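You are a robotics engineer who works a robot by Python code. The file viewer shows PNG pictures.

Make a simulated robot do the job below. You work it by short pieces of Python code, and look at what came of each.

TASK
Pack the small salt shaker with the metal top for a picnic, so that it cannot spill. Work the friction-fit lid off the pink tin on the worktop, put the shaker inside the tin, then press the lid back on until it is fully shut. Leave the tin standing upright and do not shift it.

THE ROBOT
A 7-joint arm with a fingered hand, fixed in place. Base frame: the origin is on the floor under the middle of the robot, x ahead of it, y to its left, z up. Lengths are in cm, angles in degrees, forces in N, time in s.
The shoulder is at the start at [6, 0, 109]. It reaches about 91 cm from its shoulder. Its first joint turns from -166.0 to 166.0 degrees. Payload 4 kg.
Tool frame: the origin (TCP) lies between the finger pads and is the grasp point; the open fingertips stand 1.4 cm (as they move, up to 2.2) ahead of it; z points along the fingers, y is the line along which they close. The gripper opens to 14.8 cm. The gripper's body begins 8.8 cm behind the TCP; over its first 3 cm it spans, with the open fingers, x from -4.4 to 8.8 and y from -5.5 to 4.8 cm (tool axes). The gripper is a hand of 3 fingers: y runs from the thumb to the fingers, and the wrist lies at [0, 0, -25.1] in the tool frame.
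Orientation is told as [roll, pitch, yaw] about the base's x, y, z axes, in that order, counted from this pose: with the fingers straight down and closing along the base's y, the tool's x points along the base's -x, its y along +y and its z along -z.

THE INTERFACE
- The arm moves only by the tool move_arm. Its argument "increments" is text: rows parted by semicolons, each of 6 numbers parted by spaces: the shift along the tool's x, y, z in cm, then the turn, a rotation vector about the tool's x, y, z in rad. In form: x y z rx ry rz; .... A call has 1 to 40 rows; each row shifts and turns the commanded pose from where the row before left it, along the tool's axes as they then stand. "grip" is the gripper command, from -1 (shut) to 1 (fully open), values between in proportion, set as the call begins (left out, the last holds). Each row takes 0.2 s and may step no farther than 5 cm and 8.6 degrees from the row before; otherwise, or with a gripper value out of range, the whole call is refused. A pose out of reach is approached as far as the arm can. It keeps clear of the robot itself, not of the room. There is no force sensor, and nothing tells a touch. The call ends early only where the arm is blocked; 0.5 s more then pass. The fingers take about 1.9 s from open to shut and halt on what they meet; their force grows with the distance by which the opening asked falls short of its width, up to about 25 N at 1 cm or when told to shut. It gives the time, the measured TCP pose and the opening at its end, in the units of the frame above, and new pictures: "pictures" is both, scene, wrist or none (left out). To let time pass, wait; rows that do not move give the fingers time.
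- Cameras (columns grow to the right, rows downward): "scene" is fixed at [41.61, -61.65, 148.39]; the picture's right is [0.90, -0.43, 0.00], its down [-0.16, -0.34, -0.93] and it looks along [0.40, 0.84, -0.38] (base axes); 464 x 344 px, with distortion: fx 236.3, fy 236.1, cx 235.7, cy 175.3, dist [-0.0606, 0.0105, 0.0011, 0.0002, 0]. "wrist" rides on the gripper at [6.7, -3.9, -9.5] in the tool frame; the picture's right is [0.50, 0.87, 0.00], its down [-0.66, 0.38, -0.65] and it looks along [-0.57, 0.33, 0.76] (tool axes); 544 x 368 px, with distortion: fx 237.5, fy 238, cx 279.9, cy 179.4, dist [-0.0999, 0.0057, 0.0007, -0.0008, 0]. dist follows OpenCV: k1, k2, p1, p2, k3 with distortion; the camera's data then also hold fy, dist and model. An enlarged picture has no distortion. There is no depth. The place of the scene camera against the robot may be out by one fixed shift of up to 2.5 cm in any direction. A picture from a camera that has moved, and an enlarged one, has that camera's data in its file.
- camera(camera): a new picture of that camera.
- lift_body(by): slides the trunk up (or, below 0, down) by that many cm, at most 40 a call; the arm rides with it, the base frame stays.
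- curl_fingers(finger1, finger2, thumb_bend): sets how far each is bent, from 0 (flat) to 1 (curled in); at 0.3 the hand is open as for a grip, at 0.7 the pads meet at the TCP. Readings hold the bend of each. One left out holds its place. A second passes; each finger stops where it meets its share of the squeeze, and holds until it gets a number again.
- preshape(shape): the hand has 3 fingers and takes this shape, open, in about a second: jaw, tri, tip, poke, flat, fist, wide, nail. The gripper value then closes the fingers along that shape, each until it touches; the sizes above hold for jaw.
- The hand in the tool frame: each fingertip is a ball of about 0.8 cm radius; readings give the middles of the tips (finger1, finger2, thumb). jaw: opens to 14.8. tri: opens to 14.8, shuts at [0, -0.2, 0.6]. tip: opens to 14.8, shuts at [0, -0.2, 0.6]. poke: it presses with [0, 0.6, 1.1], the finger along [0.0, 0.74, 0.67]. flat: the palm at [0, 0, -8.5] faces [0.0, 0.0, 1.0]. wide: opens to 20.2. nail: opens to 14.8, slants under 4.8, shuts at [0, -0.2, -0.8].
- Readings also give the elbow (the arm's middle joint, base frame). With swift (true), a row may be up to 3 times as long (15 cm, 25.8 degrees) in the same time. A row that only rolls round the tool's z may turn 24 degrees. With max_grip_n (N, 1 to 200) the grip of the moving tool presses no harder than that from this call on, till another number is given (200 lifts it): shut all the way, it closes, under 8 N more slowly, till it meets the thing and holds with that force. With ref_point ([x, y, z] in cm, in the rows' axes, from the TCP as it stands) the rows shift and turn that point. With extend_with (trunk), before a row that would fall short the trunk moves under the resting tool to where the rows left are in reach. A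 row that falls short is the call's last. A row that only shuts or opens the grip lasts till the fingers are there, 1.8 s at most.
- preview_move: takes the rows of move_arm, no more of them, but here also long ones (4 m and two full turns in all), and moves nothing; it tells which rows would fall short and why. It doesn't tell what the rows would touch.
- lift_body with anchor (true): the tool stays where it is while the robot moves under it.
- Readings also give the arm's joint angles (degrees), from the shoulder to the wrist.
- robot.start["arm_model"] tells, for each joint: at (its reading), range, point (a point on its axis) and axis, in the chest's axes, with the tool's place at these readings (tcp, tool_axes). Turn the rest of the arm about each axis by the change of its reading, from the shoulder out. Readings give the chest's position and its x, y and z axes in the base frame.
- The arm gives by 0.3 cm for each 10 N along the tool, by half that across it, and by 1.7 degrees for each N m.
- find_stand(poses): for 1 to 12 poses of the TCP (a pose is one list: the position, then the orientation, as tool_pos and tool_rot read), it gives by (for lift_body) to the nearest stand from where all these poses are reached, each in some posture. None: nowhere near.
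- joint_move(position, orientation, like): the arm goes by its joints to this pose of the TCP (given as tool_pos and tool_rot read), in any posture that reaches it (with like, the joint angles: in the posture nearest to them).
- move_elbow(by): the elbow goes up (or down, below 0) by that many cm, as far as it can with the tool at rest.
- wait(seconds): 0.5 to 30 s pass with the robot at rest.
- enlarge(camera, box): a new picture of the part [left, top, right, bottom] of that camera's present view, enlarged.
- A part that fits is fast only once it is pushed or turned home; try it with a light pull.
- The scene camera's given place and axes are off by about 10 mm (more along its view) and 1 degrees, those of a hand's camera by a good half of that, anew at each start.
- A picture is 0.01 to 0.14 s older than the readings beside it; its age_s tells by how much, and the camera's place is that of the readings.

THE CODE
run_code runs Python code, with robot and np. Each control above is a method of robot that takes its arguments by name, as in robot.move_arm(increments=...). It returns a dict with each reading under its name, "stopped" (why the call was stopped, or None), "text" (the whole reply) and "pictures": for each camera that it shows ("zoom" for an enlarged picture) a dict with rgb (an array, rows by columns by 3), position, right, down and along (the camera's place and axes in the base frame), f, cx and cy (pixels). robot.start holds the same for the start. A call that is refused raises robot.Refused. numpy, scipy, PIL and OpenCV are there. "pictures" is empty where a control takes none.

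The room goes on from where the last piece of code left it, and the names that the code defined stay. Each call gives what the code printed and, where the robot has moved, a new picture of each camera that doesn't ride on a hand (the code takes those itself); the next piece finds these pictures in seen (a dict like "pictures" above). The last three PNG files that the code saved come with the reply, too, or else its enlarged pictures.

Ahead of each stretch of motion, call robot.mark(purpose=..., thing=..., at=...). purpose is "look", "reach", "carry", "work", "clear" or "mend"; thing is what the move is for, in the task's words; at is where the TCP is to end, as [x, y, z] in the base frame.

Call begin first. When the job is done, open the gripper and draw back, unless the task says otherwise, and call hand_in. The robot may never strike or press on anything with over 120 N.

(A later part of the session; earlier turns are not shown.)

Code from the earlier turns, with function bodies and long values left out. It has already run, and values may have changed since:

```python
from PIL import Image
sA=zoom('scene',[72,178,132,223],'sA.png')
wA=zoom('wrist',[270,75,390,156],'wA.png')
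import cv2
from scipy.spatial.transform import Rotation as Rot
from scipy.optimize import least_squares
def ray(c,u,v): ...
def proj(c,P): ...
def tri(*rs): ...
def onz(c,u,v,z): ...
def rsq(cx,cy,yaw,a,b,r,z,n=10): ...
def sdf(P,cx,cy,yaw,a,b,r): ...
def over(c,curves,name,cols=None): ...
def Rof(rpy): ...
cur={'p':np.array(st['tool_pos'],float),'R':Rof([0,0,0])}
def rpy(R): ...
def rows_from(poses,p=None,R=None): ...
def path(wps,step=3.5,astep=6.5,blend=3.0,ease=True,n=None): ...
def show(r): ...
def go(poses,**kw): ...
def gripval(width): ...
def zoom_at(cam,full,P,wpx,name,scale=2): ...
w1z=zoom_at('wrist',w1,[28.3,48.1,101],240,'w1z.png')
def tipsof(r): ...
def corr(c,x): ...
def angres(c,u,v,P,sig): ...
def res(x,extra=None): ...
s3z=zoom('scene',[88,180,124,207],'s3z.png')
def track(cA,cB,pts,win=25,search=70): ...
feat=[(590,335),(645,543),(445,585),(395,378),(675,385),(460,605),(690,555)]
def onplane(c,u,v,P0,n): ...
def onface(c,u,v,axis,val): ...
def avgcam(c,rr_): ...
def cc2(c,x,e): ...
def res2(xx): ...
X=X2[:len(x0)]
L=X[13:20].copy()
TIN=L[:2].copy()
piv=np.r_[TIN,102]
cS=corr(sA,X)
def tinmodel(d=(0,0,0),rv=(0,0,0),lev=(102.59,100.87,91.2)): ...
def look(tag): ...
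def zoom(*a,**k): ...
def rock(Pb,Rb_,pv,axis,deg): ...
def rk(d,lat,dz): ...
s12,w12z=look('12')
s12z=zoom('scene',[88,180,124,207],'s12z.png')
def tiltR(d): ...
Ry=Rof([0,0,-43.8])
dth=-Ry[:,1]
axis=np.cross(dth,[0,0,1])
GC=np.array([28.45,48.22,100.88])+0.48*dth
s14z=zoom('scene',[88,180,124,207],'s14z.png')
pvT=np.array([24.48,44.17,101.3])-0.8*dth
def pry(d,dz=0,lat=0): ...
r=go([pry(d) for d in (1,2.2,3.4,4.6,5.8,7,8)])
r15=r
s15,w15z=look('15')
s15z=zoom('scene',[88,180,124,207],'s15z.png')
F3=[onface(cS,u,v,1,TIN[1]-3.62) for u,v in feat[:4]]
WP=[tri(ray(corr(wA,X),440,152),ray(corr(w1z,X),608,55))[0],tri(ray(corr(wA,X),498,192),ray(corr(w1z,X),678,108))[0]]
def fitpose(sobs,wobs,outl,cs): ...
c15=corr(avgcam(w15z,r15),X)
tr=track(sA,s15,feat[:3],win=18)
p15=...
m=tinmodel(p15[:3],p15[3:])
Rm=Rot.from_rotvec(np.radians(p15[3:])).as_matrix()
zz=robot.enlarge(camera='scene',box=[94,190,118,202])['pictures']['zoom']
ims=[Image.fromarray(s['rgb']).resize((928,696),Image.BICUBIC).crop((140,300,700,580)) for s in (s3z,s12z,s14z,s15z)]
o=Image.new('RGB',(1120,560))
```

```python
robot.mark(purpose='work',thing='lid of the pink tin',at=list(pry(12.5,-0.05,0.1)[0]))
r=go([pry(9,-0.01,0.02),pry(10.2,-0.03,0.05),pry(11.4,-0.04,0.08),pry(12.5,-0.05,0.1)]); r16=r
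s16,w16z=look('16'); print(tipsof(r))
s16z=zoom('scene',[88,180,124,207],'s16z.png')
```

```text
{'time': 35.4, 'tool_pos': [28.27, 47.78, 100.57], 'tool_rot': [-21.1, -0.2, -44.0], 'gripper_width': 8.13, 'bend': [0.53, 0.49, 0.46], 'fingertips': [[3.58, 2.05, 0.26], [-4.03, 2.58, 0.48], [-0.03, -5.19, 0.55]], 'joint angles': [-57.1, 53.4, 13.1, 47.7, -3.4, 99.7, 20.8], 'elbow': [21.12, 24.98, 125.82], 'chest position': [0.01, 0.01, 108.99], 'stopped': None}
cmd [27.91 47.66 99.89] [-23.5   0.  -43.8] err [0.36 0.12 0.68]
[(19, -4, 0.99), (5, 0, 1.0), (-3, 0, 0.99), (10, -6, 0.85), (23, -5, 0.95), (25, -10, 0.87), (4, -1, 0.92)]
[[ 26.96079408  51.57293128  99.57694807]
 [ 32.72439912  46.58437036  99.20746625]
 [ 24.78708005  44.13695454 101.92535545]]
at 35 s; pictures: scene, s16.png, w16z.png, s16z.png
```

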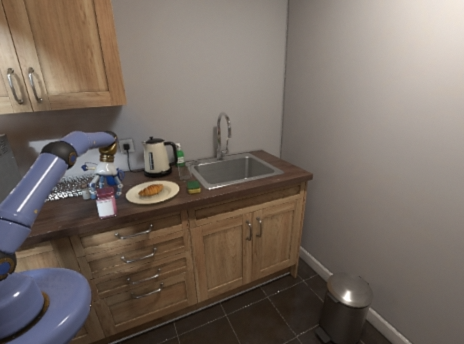

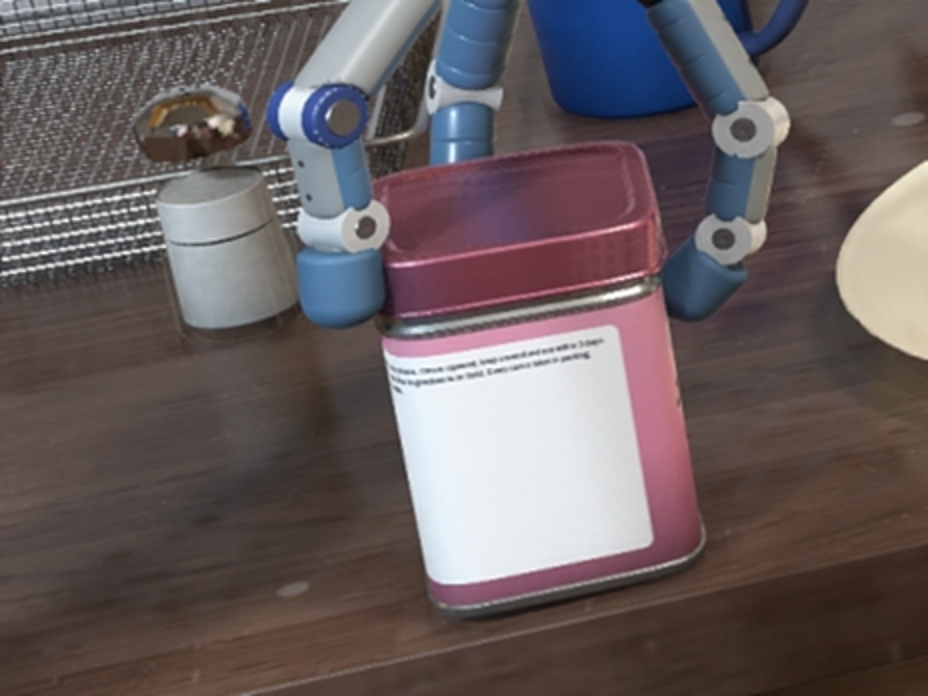

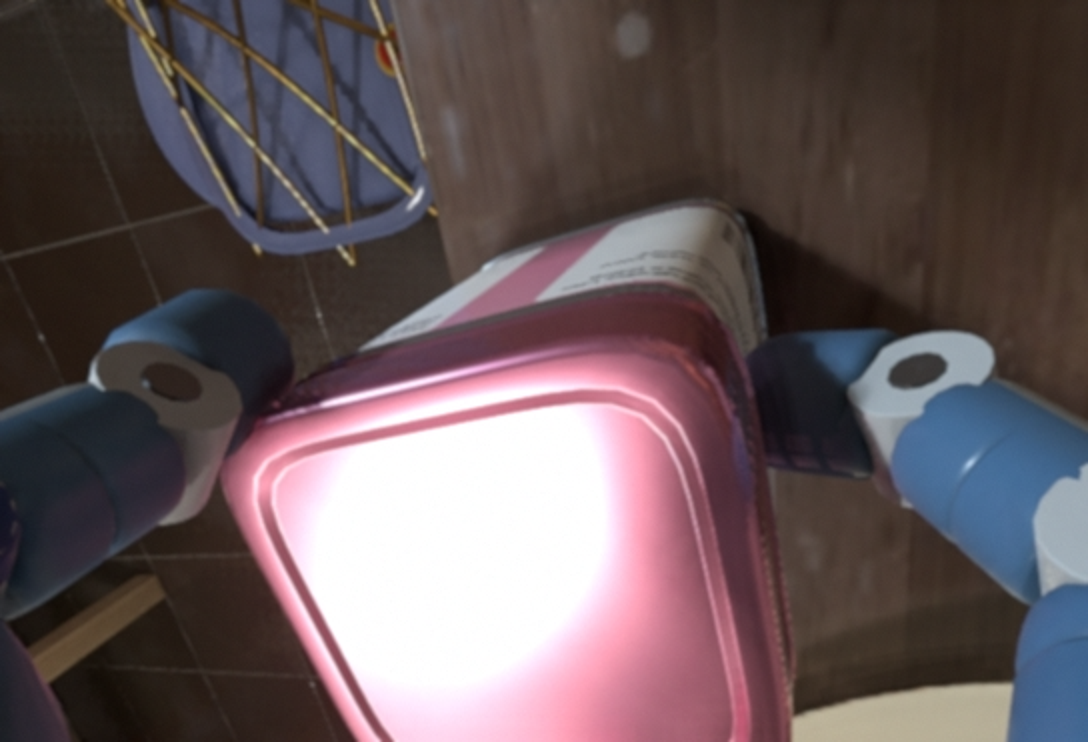

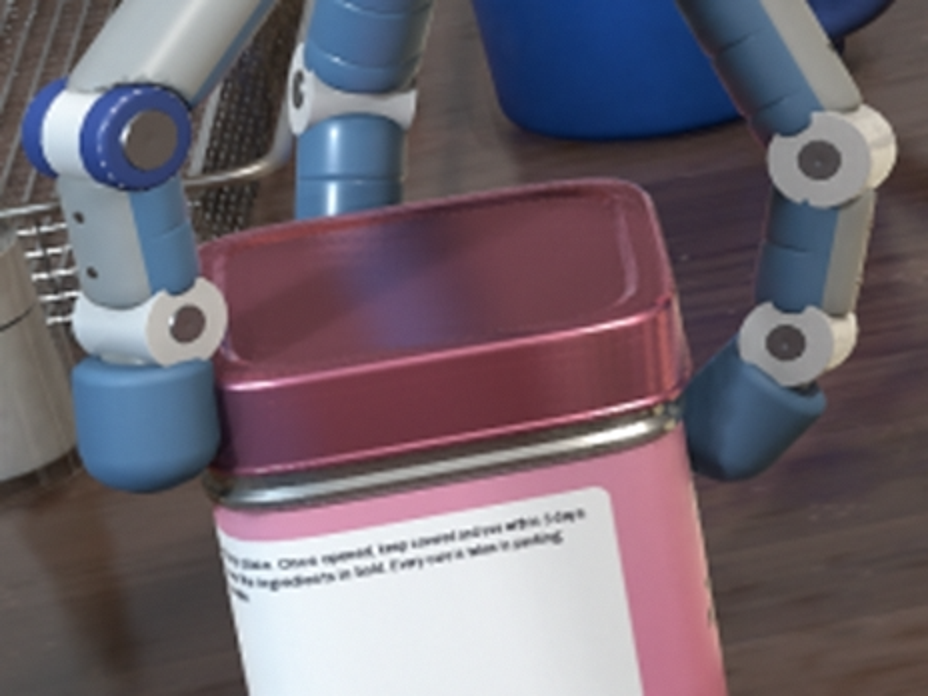

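```python
Ry=Rof([0,0,-42.5]); dth2=-Ry[:,1]
GD=np.array([28.25,47.9,102.2])+0.48*dth2
robot.mark(purpose='reach',thing='lid of the pink tin',at=list(GD))
Ry_old=Rof([0,0,-43.8])
pA=(np.array([28.1,47.75,100.25]),Rof([-22.5,0,-43.8])); pB=(np.array([28.15,47.75,100.5]),Rof([-21,0,-43.8]))
c0=dict(cur); cur['p'],cur['R']=pB; tail=path([(GD,Ry)],n=7); cur.update(c0)
r=go([pA,pB,pB]+tail,grip=gripval(10.8)); r17=r
s17,w17z=look('17'); print(tipsof(r))
s17z=zoom('scene',[88,180,124,207],'s17z.png')
```

```text
{'time': 37.7, 'tool_pos': [27.96, 47.38, 102.3], 'tool_rot': [-0.1, -0.1, -42.5], 'gripper_width': 10.75, 'bend': [0.41, 0.41, 0.4], 'fingertips': [[5.28, 3.08, 0.54], [-5.4, 3.09, 0.56], [0.0, -6.21, 0.58]], 'joint angles': [-57.0, 32.4, 12.6, 79.1, -7.3, 69.3, 22.7], 'elbow': [16.97, 18.3, 135.45], 'chest position': [-0.02, -0.03, 108.96], 'stopped': None}
cmd [ 27.93  47.55 102.2 ] [  0.    0.  -42.5] err [ 0.03 -0.17  0.1 ]
[(20, 2, 0.98), (19, 1, 0.99), (12, 14, 0.99), (19, 13, 0.73), (16, 0, 0.96), (16, 11, 0.94), (0, 5, 0.96)]
[[ 26.14806132  53.21658367 101.74541071]
 [ 34.02892935  46.00861466 101.74403342]
 [ 23.7646397   42.80009726 101.73084024]]
at 38 s; pictures: scene, s17.png, w17z.png, s17z.png
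```

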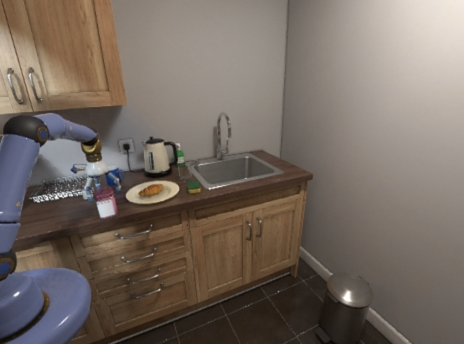

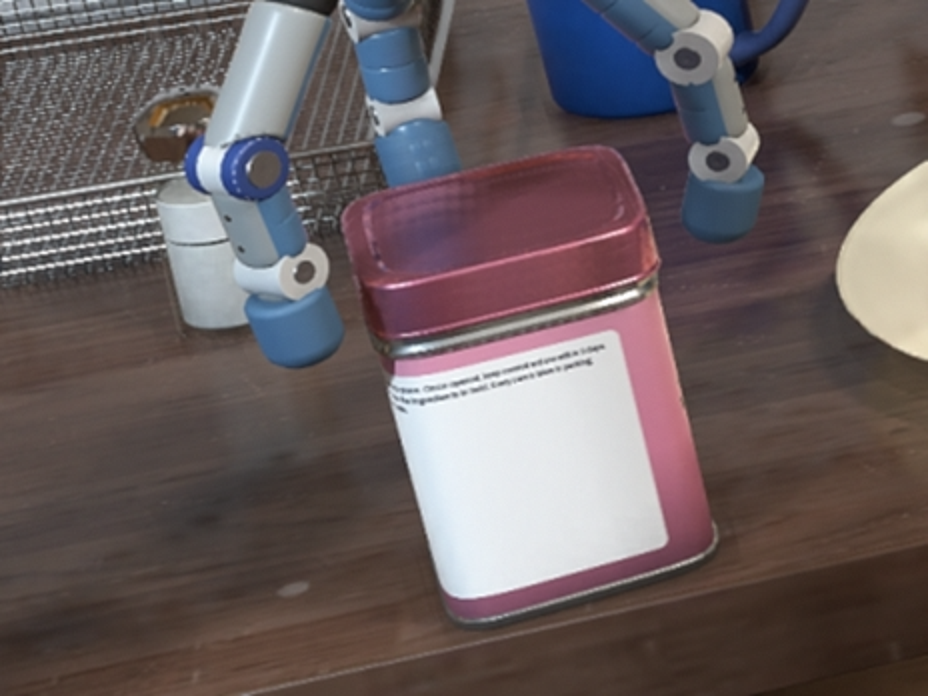

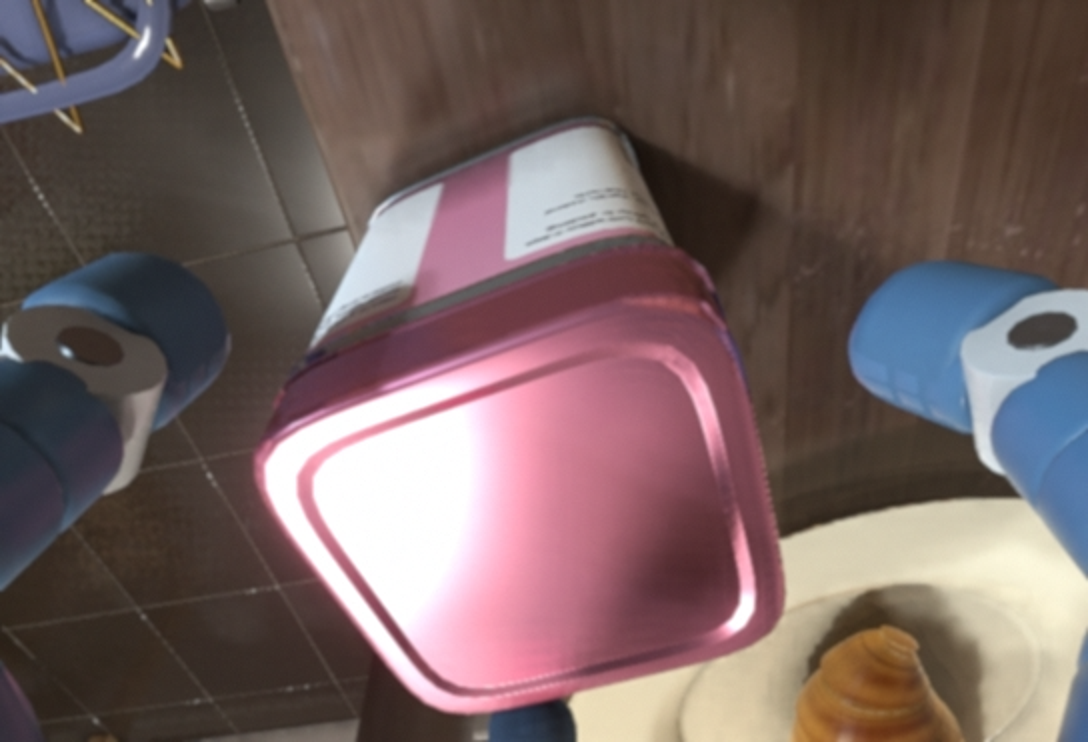

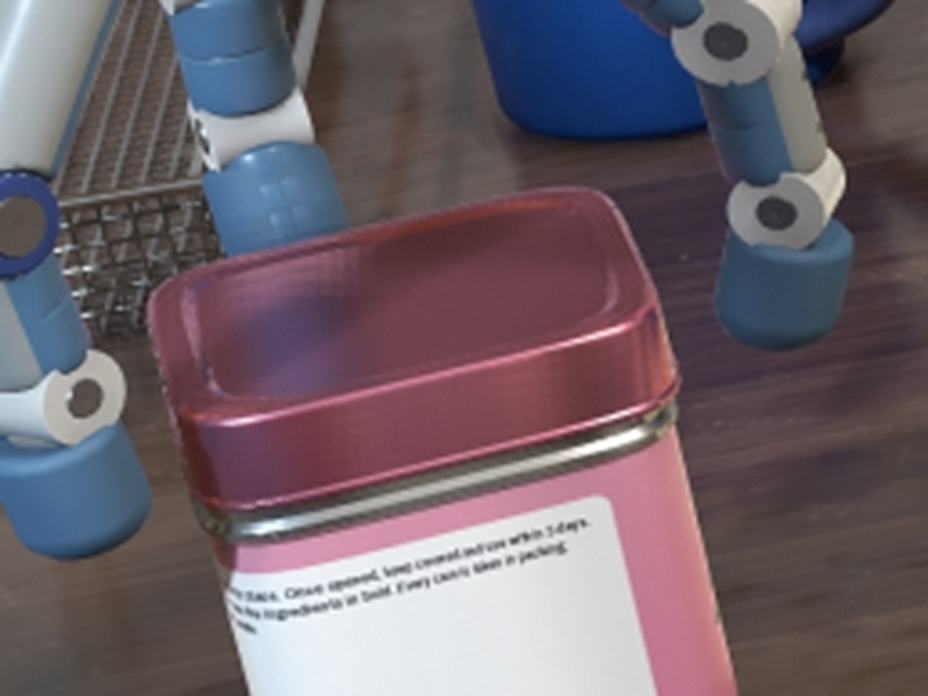

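```python
def fitflat(sobs,outl,cs=None):
    def rs(p):
        Rm=Rot.from_rotvec(np.radians([0,0,p[2]])).as_matrix(); d=np.r_[p[:2],0]; T=lambda P:(P-piv)@Rm.T+piv+d
        o=[(proj(cS,T(P))[0]-uv)/1.5 for P,uv in sobs]
        for c,z,ps,sg,sh in outl:
            P=np.array([onz(c,u,v,z) for u,v in ps]); P=(P-piv-d)@Rm+piv
            o.append((sdf(P,*L[:6])+sh)/sg)
        return np.concatenate(o)
    f=least_squares(rs,np.zeros(3),loss='soft_l1'); print(f.x.round(2),f.fun.round(1)); return f.x
c17=corr(avgcam(w17z,r17),X)
tr=track(sA,s17,feat[:3],win=18)
so=[(P,np.array(uv)+t[:2]) for P,uv,t in zip(F3,feat,tr)]
ol=[(c17,102.59,[(256,470),(275,515),(335,603),(400,692),(435,711),(470,714),(560,697),(660,675),(750,648),(784,605),(775,510)],0.08,0),(c17,91.27,[(390,196),(470,160),(560,123),(600,117),(625,130)],0.12,0.08)]
fitflat(so,[]);fitflat([],ol);q=fitflat(so,ol)
over(c17,tinmodel((q[0],q[1],0),(0,0,q[2])),'o1.png')
```

```text
[ 0.01 -0.69  8.01] [-0.8 -0.1 -0.4  0.5  4.9 -0.2]
[ 0.1  -0.67  6.91] [-0.7 -0.4  0.3  0.6  0.8  0.3  0.4 -0.  -0.6 -0.   0.7 -0.   0.4  0.9  0.4  0.1]
[ 0.09 -0.67  6.91] [-0.5  0.2 -0.2  0.8  4.9 -0.9 -0.7 -0.4  0.3  0.6  0.9  0.4  0.5  0.1 -0.5 -0.   0.6 -0.1  0.4  0.8  0.3  0. ]
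at 38 s; pictures: o1.png
```

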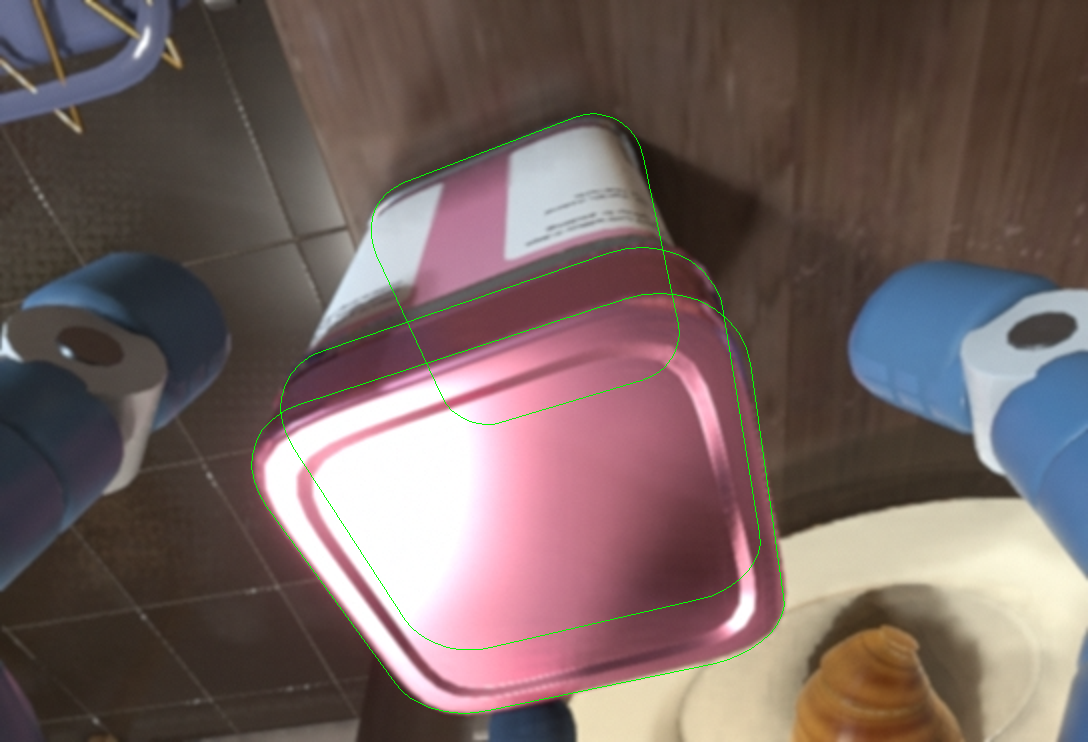

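```python
TC=TIN+[0.08,-0.67]; TY=L[2]+7.1
Rg=Rof([0,0,TY-45]); dg=-Rg[:,1]
GE=np.r_[TC,102.3]+0.5*dg
robot.mark(purpose='reach',thing='lid of the pink tin',at=list(GE))
r=go([((cur['p']+GE)/2,Rof([0,0,-40.4]))]+[(GE,Rg)]*10,grip=-1,max_grip_n=20); r18=r
s18,w18z=look('18')
robot.mark(purpose='work',thing='lid of the pink tin',at=list(GE+[0,0,0.9]))
r=go([(GE+[0,0,z],Rg) for z in (0.2,0.45,0.7,0.9)]); r19=r
s19,w19z=look('19')
```

```text
{'time': 40.1, 'tool_pos': [28.09, 47.2, 102.38], 'tool_rot': [-0.1, -0.2, -38.3], 'gripper_width': 8.42, 'bend': [0.49, 0.47, 0.47], 'fingertips': [[4.21, 2.29, 0.57], [-4.37, 2.61, 0.66], [0.06, -5.11, 0.58]], 'joint angles': [-56.1, 31.9, 13.4, 80.0, -7.7, 69.1, 18.6], 'elbow': [16.7, 17.95, 135.8], 'chest position': [-0.01, -0.03, 108.96], 'stopped': None}
cmd [ 28.08  47.16 102.3 ] [  0.    0.  -38.2] err [0.01 0.04 0.08]
[(24, 2, 0.99), (23, 1, 0.99), (14, 18, 0.98), (23, 17, 0.72), (17, 1, 0.96), (27, 13, 0.77), (-6, 8, 0.93)]
{'time': 41.3, 'tool_pos': [28.17, 47.15, 103.41], 'tool_rot': [-0.1, -0.2, -38.3], 'gripper_width': 8.41, 'bend': [0.49, 0.46, 0.47], 'fingertips': [[4.09, 2.37, 0.66], [-4.41, 2.43, 0.61], [0.06, -5.11, 0.58]], 'joint angles': [-56.0, 31.7, 13.5, 78.7, -7.6, 70.6, 18.4], 'elbow': [16.91, 17.64, 136.05], 'chest position': [0.0, -0.03, 108.96], 'stopped': None}
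cmd [ 28.08  47.16 103.2 ] [  0.    0.  -38.2] err [ 0.09 -0.01  0.21]
[(24, -24, 0.98), (22, -22, 0.99), (13, -8, 0.99), (22, -11, 0.74), (18, -25, 0.95), (26, -15, 0.76), (2, -20, 0.93)]
at 41 s; pictures: scene, w18z.png, s19.png, w19z.png
```

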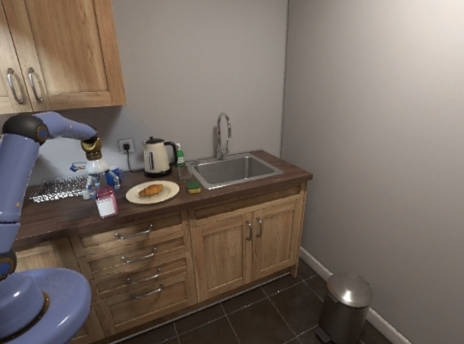

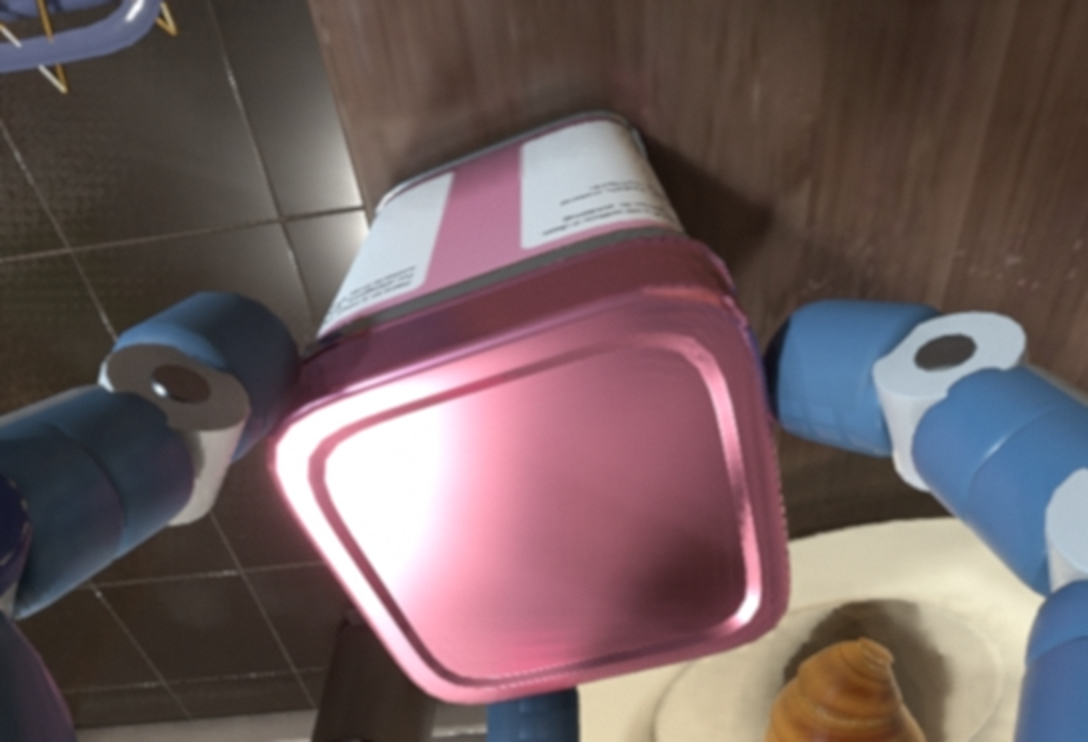

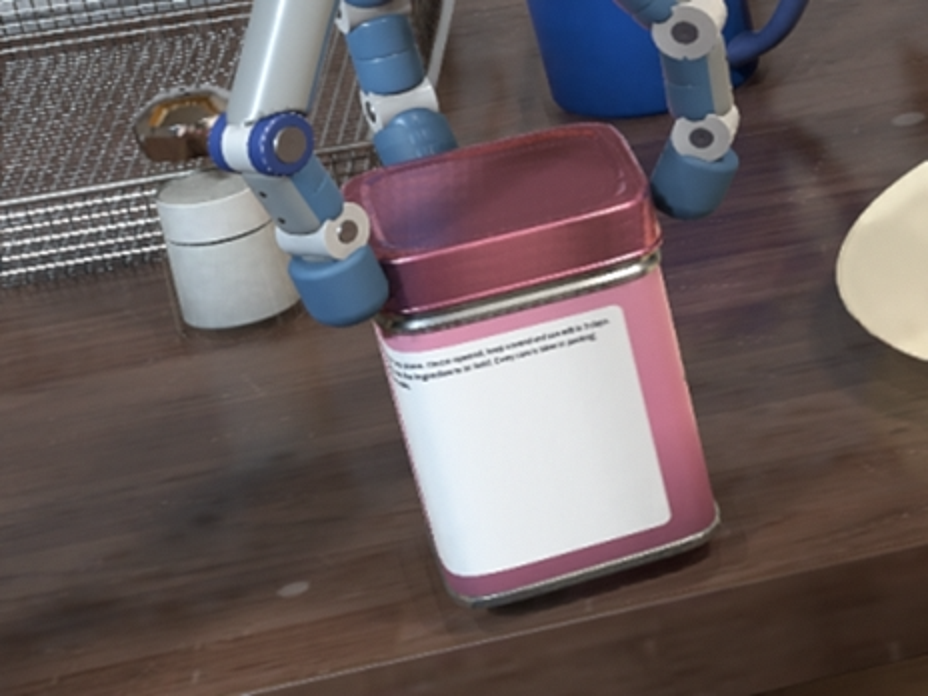

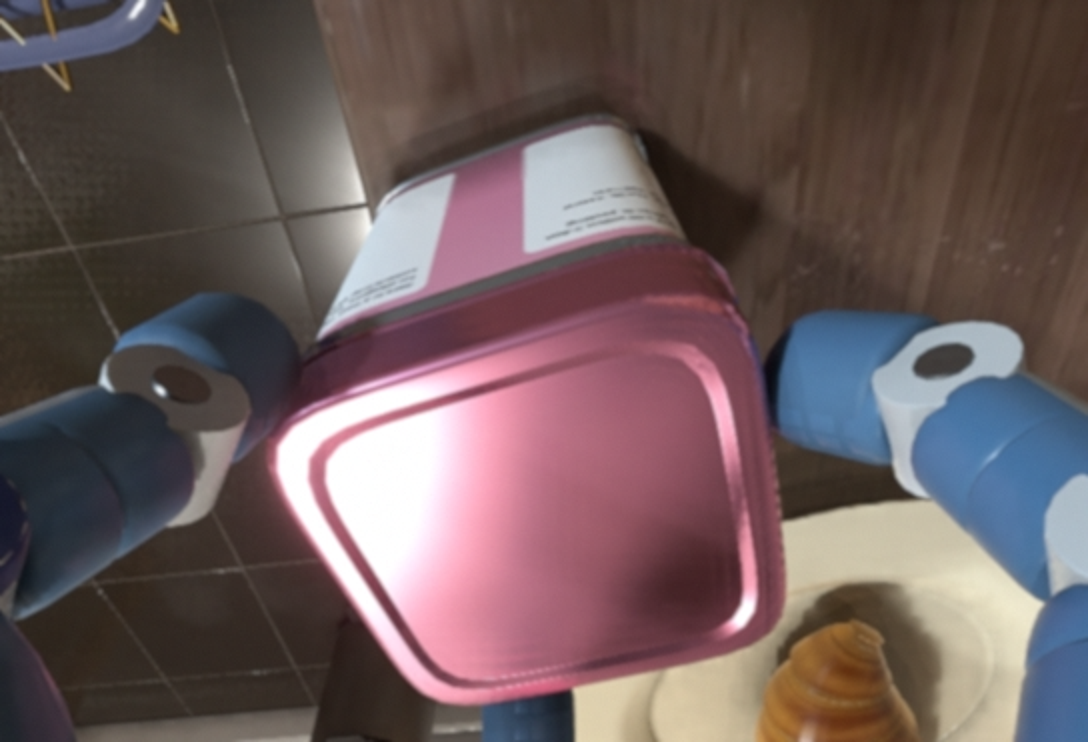

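```python
s19z=zoom('scene',[88,180,124,207],'s19z.png')
def big(c):
    a=Image.fromarray(c['rgb']); s=c.get('scale',1); return np.array(a.resize((a.width*s,a.height*s),Image.BICUBIC))
def rectify(c,p0,p1,up=140,dn=110):
    A=big(c); p0=np.array(p0,float);p1=np.array(p1,float); e=(p1-p0)/np.linalg.norm(p1-p0); n=np.array([-e[1],e[0]])
    U,V=np.meshgrid(np.arange(-40,440),np.arange(-up,dn)); M=p0+U[...,None]*e+V[...,None]*n
    return cv2.remap(A,M[...,0].astype('f4'),M[...,1].astype('f4'),cv2.INTER_CUBIC)
def beadline(c,xs,ys):
    A=big(c).astype(float).min(2); A=cv2.GaussianBlur(A,(0,0),1.5); pts=[]
    for x in range(xs[0],xs[1],10):
        y0=int(np.interp(x,xs,ys)); col=A[y0-9:y0+10,x]; pts.append((x,y0-9+col.argmax()))
    k=np.polyfit(*np.array(pts).T,1); return k
ims=[]
for nm,c,xs,ys in [('12',s12z,(240,580),(476,410)),('14',s14z,(260,600),(492,432)),('16',s16z,(270,620),(492,435)),('17',s17z,(270,620),(524,438)),('19',s19z,(280,630),(485,400))]:
    k=beadline(c,xs,ys); im=rectify(c,(xs[0],np.polyval(k,xs[0])),(xs[1],np.polyval(k,xs[1]))); ims.append(im)
    o=[]
    for u in (50,150,250,340):
        pr=im[:,u-20:u+20].astype(float).mean(1); R_=pr[:,0]; g=pr[:,1]
        top=20+np.argmax(R_[20:60]); bot=105+np.argmax((R_-g)[105:130]); lab=165+np.argmax(np.diff(g)[165:210]); bd=130+np.argmax(g[130:150])
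        o.append((int(lab-top),int(lab-bot),int(lab-bd)))
    print(nm,o)
o=Image.new('RGB',(960,750)); [o.paste(Image.fromarray(im),((i%2)*480,(i//2)*250)) for i,im in enumerate(ims)]; o.save('o1.png')
o=Image.new('RGB',(1120,900))
for i,c in enumerate((w12z,w19z)): o.paste(Image.fromarray(big(c)).crop((240,180,800,405+0)).resize((1120,450),Image.BICUBIC),(0,450*i))
o.save('o2.png')
```

```text
12 [(151, 70, 46), (151, 69, 44), (151, 69, 45), (151, 69, 44)]
14 [(153, 70, 44), (153, 70, 45), (152, 69, 44), (152, 70, 45)]
16 [(157, 73, 44), (158, 74, 47), (156, 72, 46), (155, 72, 46)]
17 [(155, 71, 45), (156, 72, 47), (154, 71, 46), (153, 71, 46)]
19 [(156, 72, 45), (156, 72, 47), (155, 72, 47), (154, 71, 46)]
at 41 s; pictures: s19z.png, o1.png, o2.png
```

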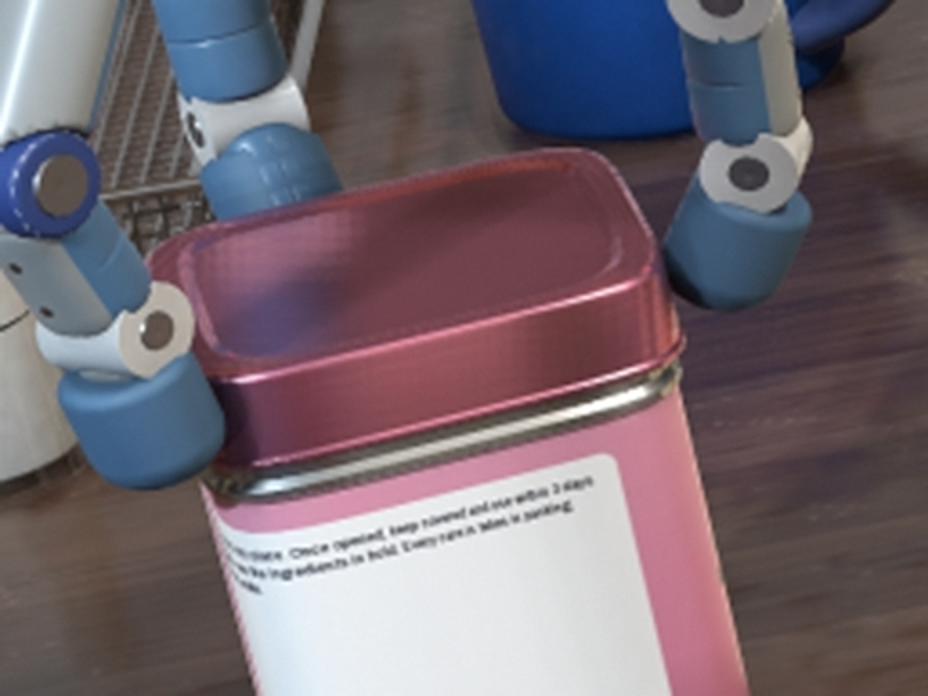

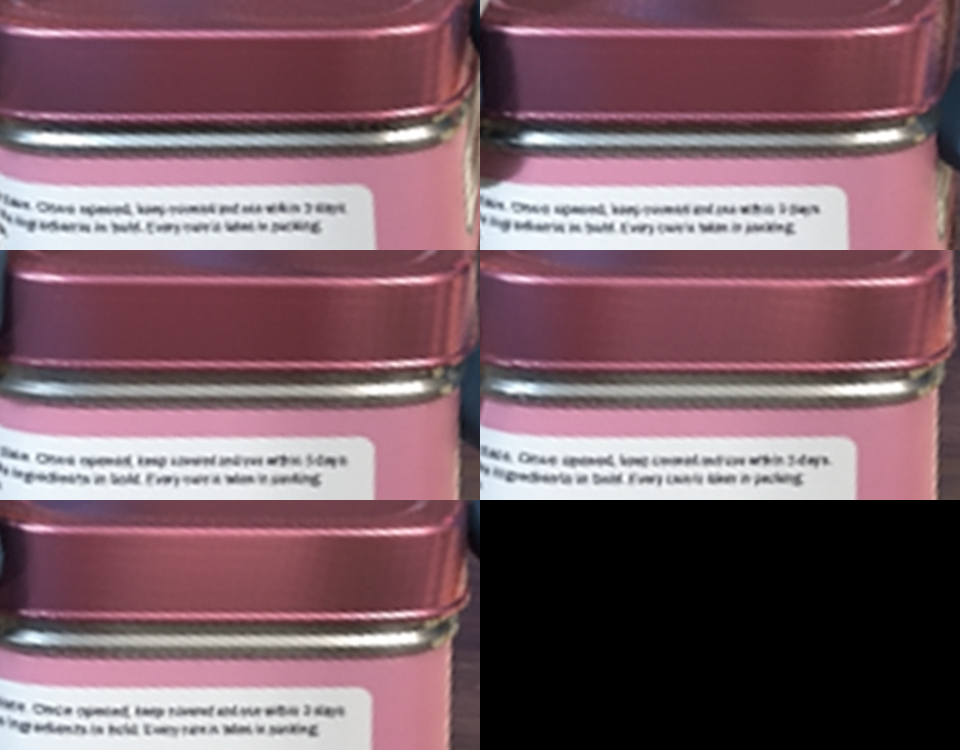

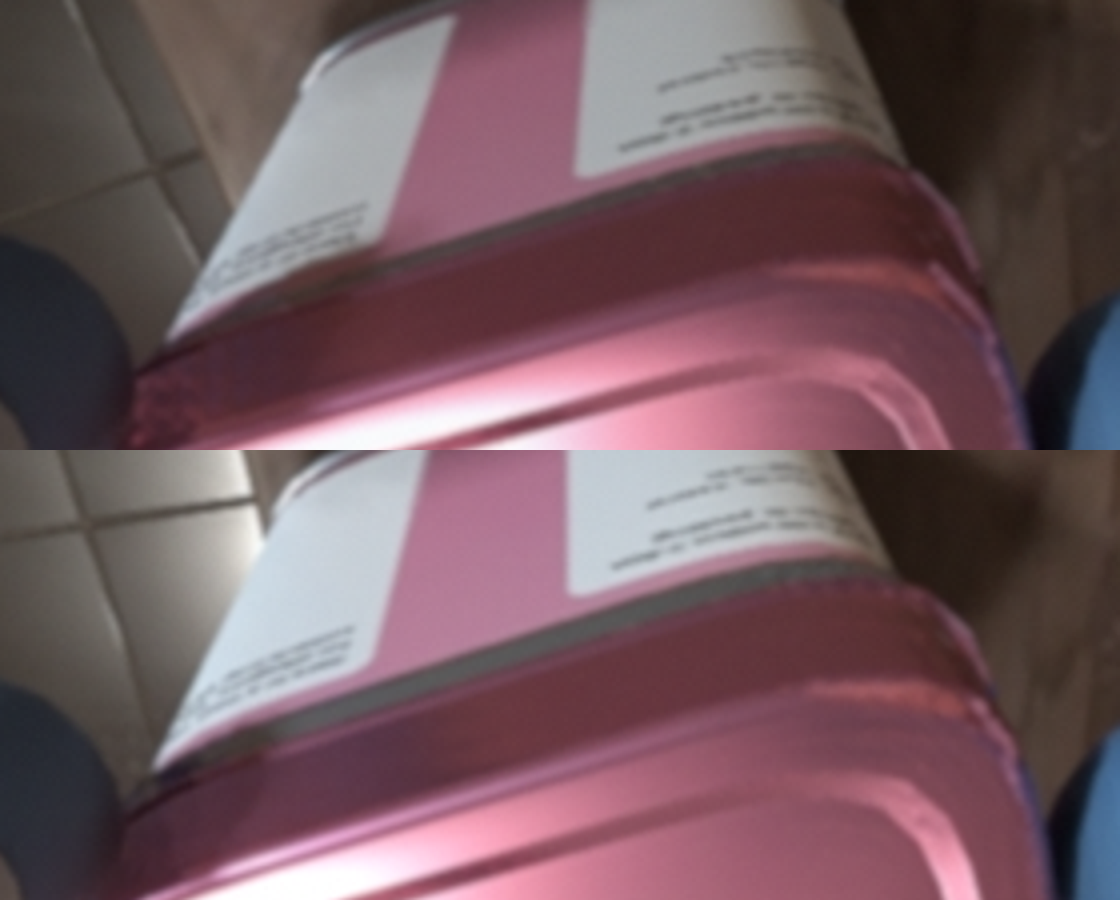

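```python
c19=corr(avgcam(w19z,r19),X)
tr=track(sA,s19,feat[:2],win=18)
p19=fitpose([(P,np.array(uv)+t[:2]) for P,uv,t in zip(F3,feat,tr)],[(c19,WP[0],(455,175)),(c19,WP[1],(522,147))],
 [(c19,102.59,[(270,455),(285,505),(345,597),(405,682),(440,701),(475,704),(560,690),(660,670),(750,645),(785,600),(778,510)],0.08),(c19,91.27,[(400,185),(480,151),(560,121),(605,115),(630,128)],0.12)],cS)
Rm=Rot.from_rotvec(np.radians(p19[3:])).as_matrix()
def back(P,Rh,Rm,d): return Rm.T@(P-piv-d)+piv, Rm.T@Rh
Pm=np.array(r19['tool_pos'])
Ph,Rh=back(Pm,cur['R'],Rm,p19[:3]); print(Ph,rpy(Rh))
```

```text
[ 0.3  -0.77  0.83 -0.48  0.38  8.43] [ 0.2 -0.4  0.1  0.1 -1.5 -0.4  0.5  0.7 -0.5  0.5  0.3 -0.5  0.   0.2  0.6  0.  -0.4  0.3  0.1 -1.1  0.   0.7 -0.2 -0.7]
[ 27.82229225  47.98596423 102.57889761] [  0.61297643   0.03984866 -46.66264156]
at 41 s; pictures: none, as the robot has not moved
```

```python
Pt=Ph+[-0.04,0,0.25]
robot.mark(purpose='mend',thing='pink tin',at=list(Pt))
r=go(path([(Pt,Rh)],n=4))
r=go([(Pt,Rh)]*4,max_grip_n=5); r20=r
s20,w20z=look('20'); print(tipsof(r))
```

```text
{'time': 42.6, 'tool_pos': [27.87, 48.04, 102.87], 'tool_rot': [0.6, 0.0, -46.6], 'gripper_width': 8.41, 'bend': [0.49, 0.46, 0.47], 'fingertips': [[4.09, 2.37, 0.66], [-4.41, 2.43, 0.61], [0.06, -5.11, 0.58]], 'joint angles': [-57.9, 32.3, 11.9, 78.2, -7.0, 69.6, 26.9], 'elbow': [16.46, 18.24, 135.84], 'chest position': [0.0, -0.01, 108.96], 'stopped': None}
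cmd [ 27.78  47.99 102.83] [  0.6   0.  -46.7] err [0.09 0.05 0.04]
{'time': 43.8, 'tool_pos': [27.89, 48.0, 102.86], 'tool_rot': [0.6, 0.0, -46.6], 'gripper_width': 8.69, 'bend': [0.48, 0.46, 0.46], 'fingertips': [[4.05, 2.57, 0.59], [-4.54, 2.59, 0.62], [-0.07, -5.25, 0.68]], 'joint angles': [-57.8, 32.2, 11.9, 78.3, -7.0, 69.6, 26.8], 'elbow': [16.55, 18.08, 135.48], 'chest position': [0.0, -0.02, 108.96], 'stopped': None}
cmd [ 27.78  47.99 102.83] [  0.6   0.  -46.7] err [0.11 0.01 0.03]
[(-3, -13, 1.0), (0, -11, 1.0), (-3, -5, 0.99), (-6, -7, 0.94), (-5, -15, 0.88), (-1, -10, 0.87), (-6, -14, 0.98)]
[[ 26.97897914  52.71259057 102.29694484]
 [ 32.89581981  46.48527099 102.26715592]
 [ 24.12896206  44.34702075 102.12506042]]
at 44 s; pictures: scene, s20.png, w20z.png
```

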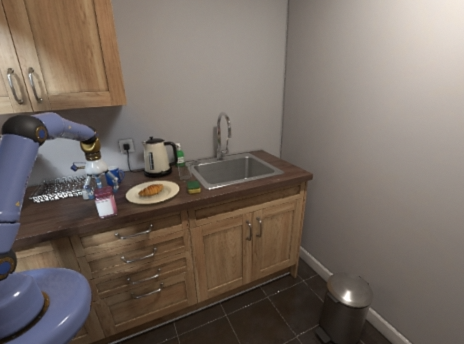

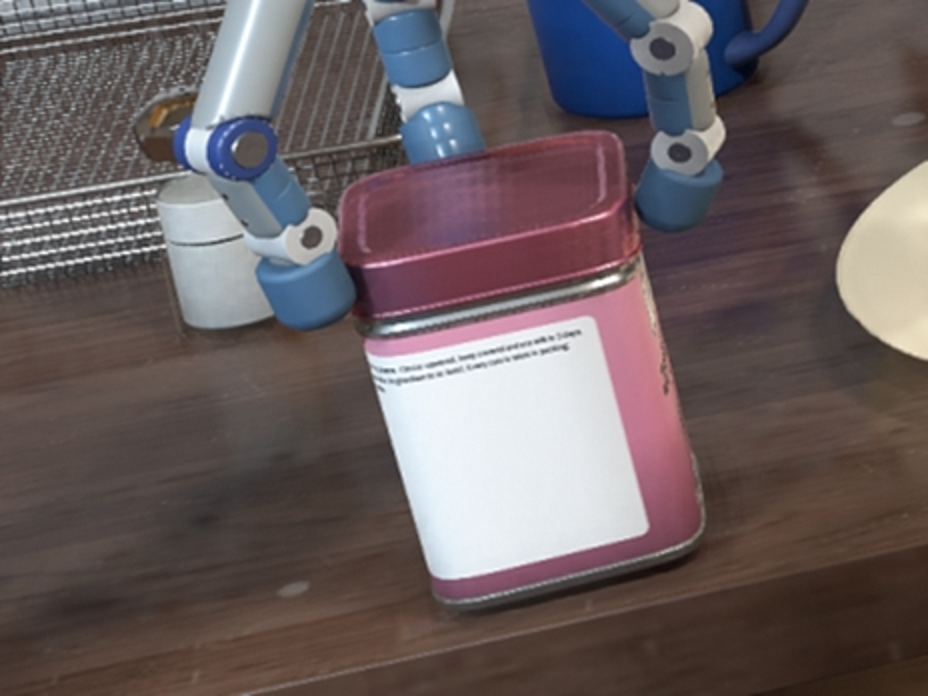

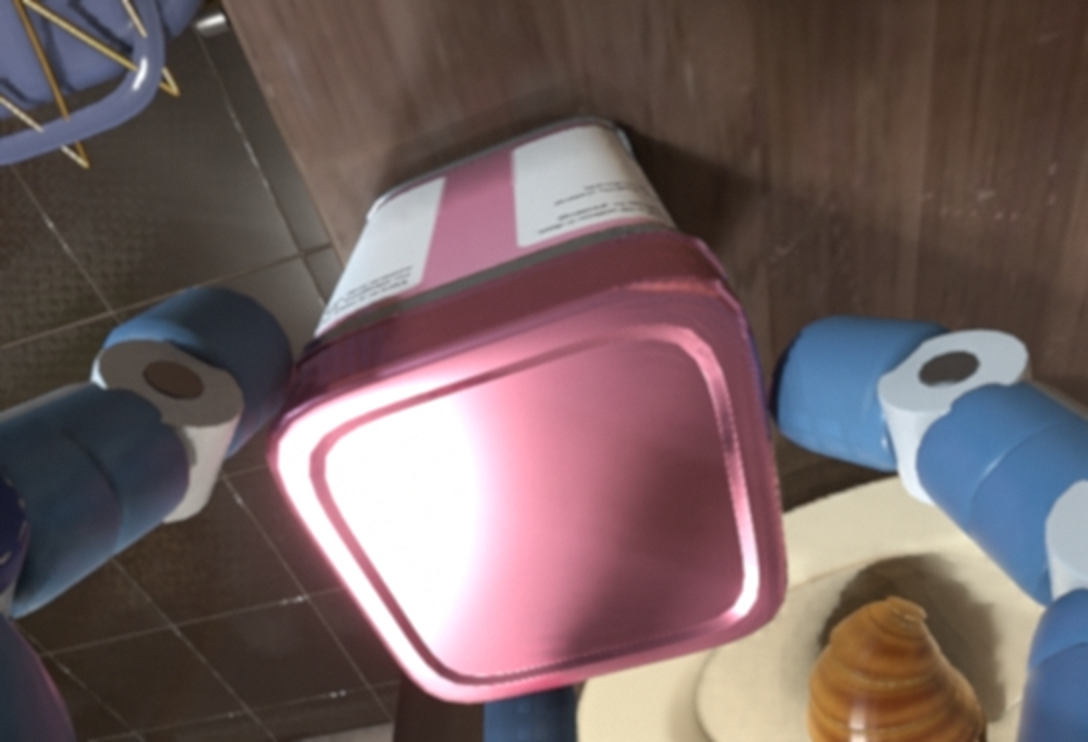

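```python
P0=cur['p'].copy(); R_=cur['R']
robot.mark(purpose='work',thing='pink tin',at=list(P0+[0.05,0,-0.55]))
r=go([(P0+[0.03,0,-0.3],R_),(P0+[0.05,0,-0.55],R_)])
RF=Rof([0,0,-89.5]); GF=np.array([TIN[0]-0.9,TIN[1]+0.05,100.55])
robot.mark(purpose='reach',thing='pink tin',at=list(GF))
hold=[(cur['p'].copy(),cur['R'])]
p0=cur['p'].copy()
tail=[(p0+(GF-p0)*k,Rof([0.6*(1-a),0,-46.7+(-89.5+46.7)*a])) for k,a in [(0.02,0.06),(0.1,0.22),(0.25,0.42),(0.45,0.61),(0.7,0.8),(0.9,0.95),(1,1)]]
r=go(hold*2+tail,grip=gripval(12.4),max_grip_n=200); r21=r
s21,w21z=look('21'); print(tipsof(r))
c21=corr(avgcam(w21z,r21),X)
tr=track(sA,s21,feat[:2],win=18)
over(c21,tinmodel(),'o1.png')
```

```text
{'time': 44.5, 'tool_pos': [27.93, 47.88, 102.52], 'tool_rot': [0.6, 0.1, -46.6], 'gripper_width': 8.73, 'bend': [0.48, 0.46, 0.46], 'fingertips': [[4.17, 2.57, 0.63], [-4.54, 2.59, 0.62], [-0.07, -5.25, 0.68]], 'joint angles': [-57.6, 32.4, 11.9, 78.9, -7.0, 68.8, 26.7], 'elbow': [16.54, 18.25, 135.52], 'chest position': [0.0, -0.06, 108.97], 'stopped': None}
cmd [ 27.83  47.99 102.28] [  0.6   0.  -46.7] err [ 0.1  -0.11  0.24]
{'time': 47.9, 'tool_pos': [27.46, 48.33, 100.67], 'tool_rot': [-0.1, -0.1, -89.8], 'gripper_width': 12.4, 'bend': [0.37, 0.37, 0.37], 'fingertips': [[6.16, 3.56, 0.74], [-6.11, 3.54, 0.71], [-0.01, -7.02, 0.55]], 'joint angles': [-63.9, 33.7, 3.2, 79.2, -1.9, 67.3, 67.0], 'elbow': [15.31, 19.49, 134.87], 'chest position': [-0.01, -0.04, 108.96], 'stopped': None}
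cmd [ 27.41  48.27 100.55] [  0.    0.  -89.5] err [0.05 0.06 0.12]
[(-26, 5, 0.71), (3, 0, 1.0), (0, 5, 1.0), (1, 5, 0.93), (-48, -70, 0.49), (2, 4, 0.96), (-70, 16, 0.77)]
[[ 30.99718352  54.5010729   99.91303767]
 [ 31.02006608  42.23114913  99.96448767]
 [ 20.43913172  48.29455385 100.13227132]]
at 48 s; pictures: scene, s21.png, w21z.png, o1.png
```

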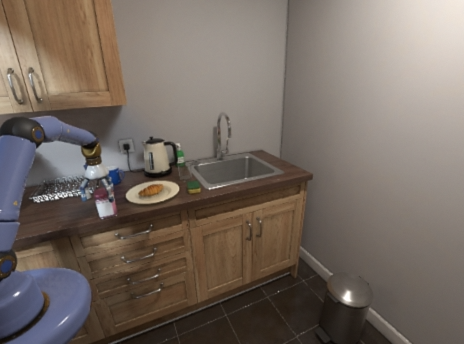

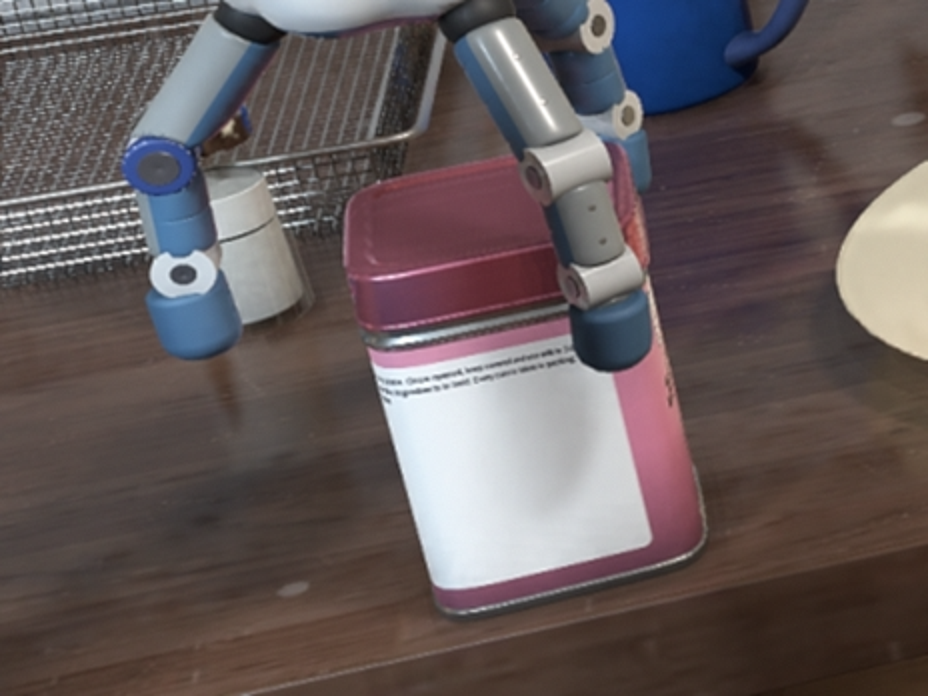

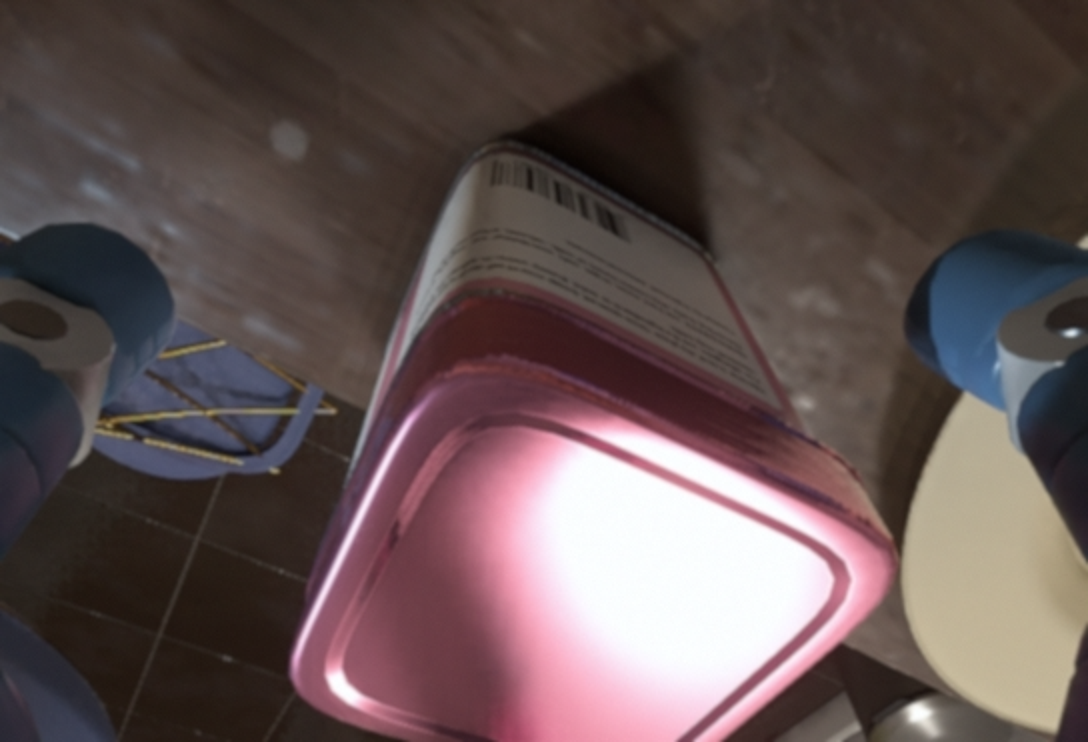

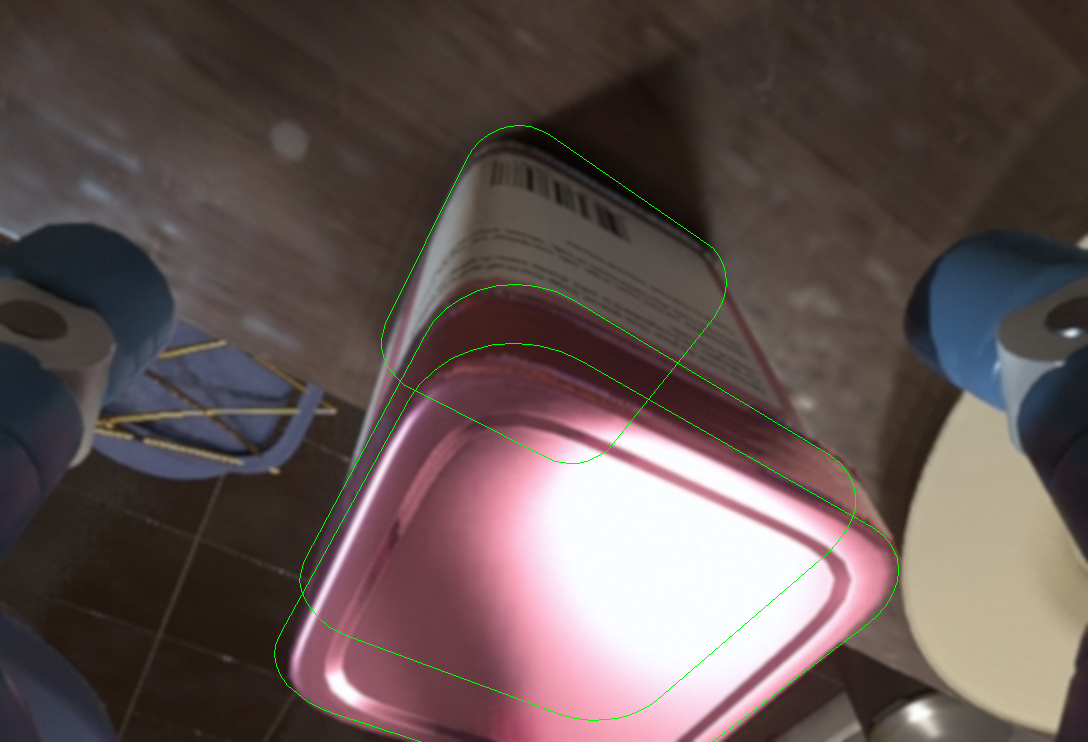

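```python
so=[(F3[1],np.array(feat[1])+[3,0]),(F3[3],np.array(feat[3])+[1,5])]
ol=[(c21,102.59,[(291,665),(300,695),(330,715),(400,738),(740,720),(820,660),(880,605),(897,570)],0.08,0),(c21,91.27,[(465,165),(495,140),(525,143),(600,185),(690,238)],0.12,0.12)]
fitflat(so,[]);fitflat([],ol);q=fitflat(so,ol)
TC=TIN+[0.0,-0.19]; TY=2.0
RF=Rof([0,0,TY-90]); uF=RF[:,1]
GF=np.r_[TC,100.62]-0.8*uF
robot.mark(purpose='reach',thing='pink tin',at=list(GF))
r=go([((cur['p']+GF)/2,Rof([0,0,-88.7])),(GF,RF),(GF,RF)],grip=gripval(9.6))
r=robot.curl_fingers(finger1=0.62,finger2=0.62); show(r); r22=r
s22,w22z=look('22'); print(tipsof(r))
```

```text
[-0.17 -0.17  3.6 ] [-0.6  0.1  0.6 -0. ]
[ 0.06 -0.02  3.72] [-1.3 -0.6 -0.9 -0.3 -1.4  0.2 -0.4 -0.6  0.1  0.  -0.6 -0.6 -0.8]
[-0.01 -0.06  1.11] [-0.4 -0.   0.9 -2.3 -3.1 -1.2 -0.4 -0.  -0.3  0.3 -0.4  0.3  0.4 -0.1 -1.1 -0.6  0.3]
{'time': 48.9, 'tool_pos': [27.57, 48.07, 100.78], 'tool_rot': [0.0, -0.2, -87.8], 'gripper_width': 9.57, 'bend': [0.46, 0.46, 0.43], 'fingertips': [[4.58, 2.73, 0.56], [-4.6, 2.63, 0.63], [0.02, -5.97, 0.61]], 'joint angles': [-63.4, 33.3, 3.5, 79.8, -2.1, 67.1, 65.1], 'elbow': [15.39, 19.39, 135.39], 'chest position': [-0.01, -0.04, 108.96], 'stopped': None}
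cmd [ 27.51  48.   100.62] [  0.   0. -88.] err [0.06 0.07 0.16]
{'time': 50.0, 'tool_pos': [27.58, 48.07, 100.79], 'tool_rot': [-0.2, -0.2, -87.7], 'gripper_width': 7.19, 'bend': [0.49, 0.48, 0.45], 'fingertips': [[4.13, 2.12, 0.71], [-4.2, 2.18, 0.79], [0.06, -5.67, 0.52]], 'joint angles': [-63.5, 33.4, 3.5, 79.6, -2.2, 67.3, 65.1], 'elbow': [15.39, 19.39, 135.39], 'chest position': [0.0, -0.04, 108.96], 'stopped': None}
[(3, 50, 0.71), (-8, 0, 1.0), (-13, 9, 0.99), (-15, 9, 0.91), (55, 48, 0.51), (-15, 8, 0.98), (-13, -22, 0.65)]
[[ 29.53016005  52.27912497 100.05819212]
 [ 29.92413935  43.9580033  100.00706079]
 [ 21.9104508   47.90058794 100.28958877]]
at 50 s; pictures: scene, s22.png, w22z.png
```

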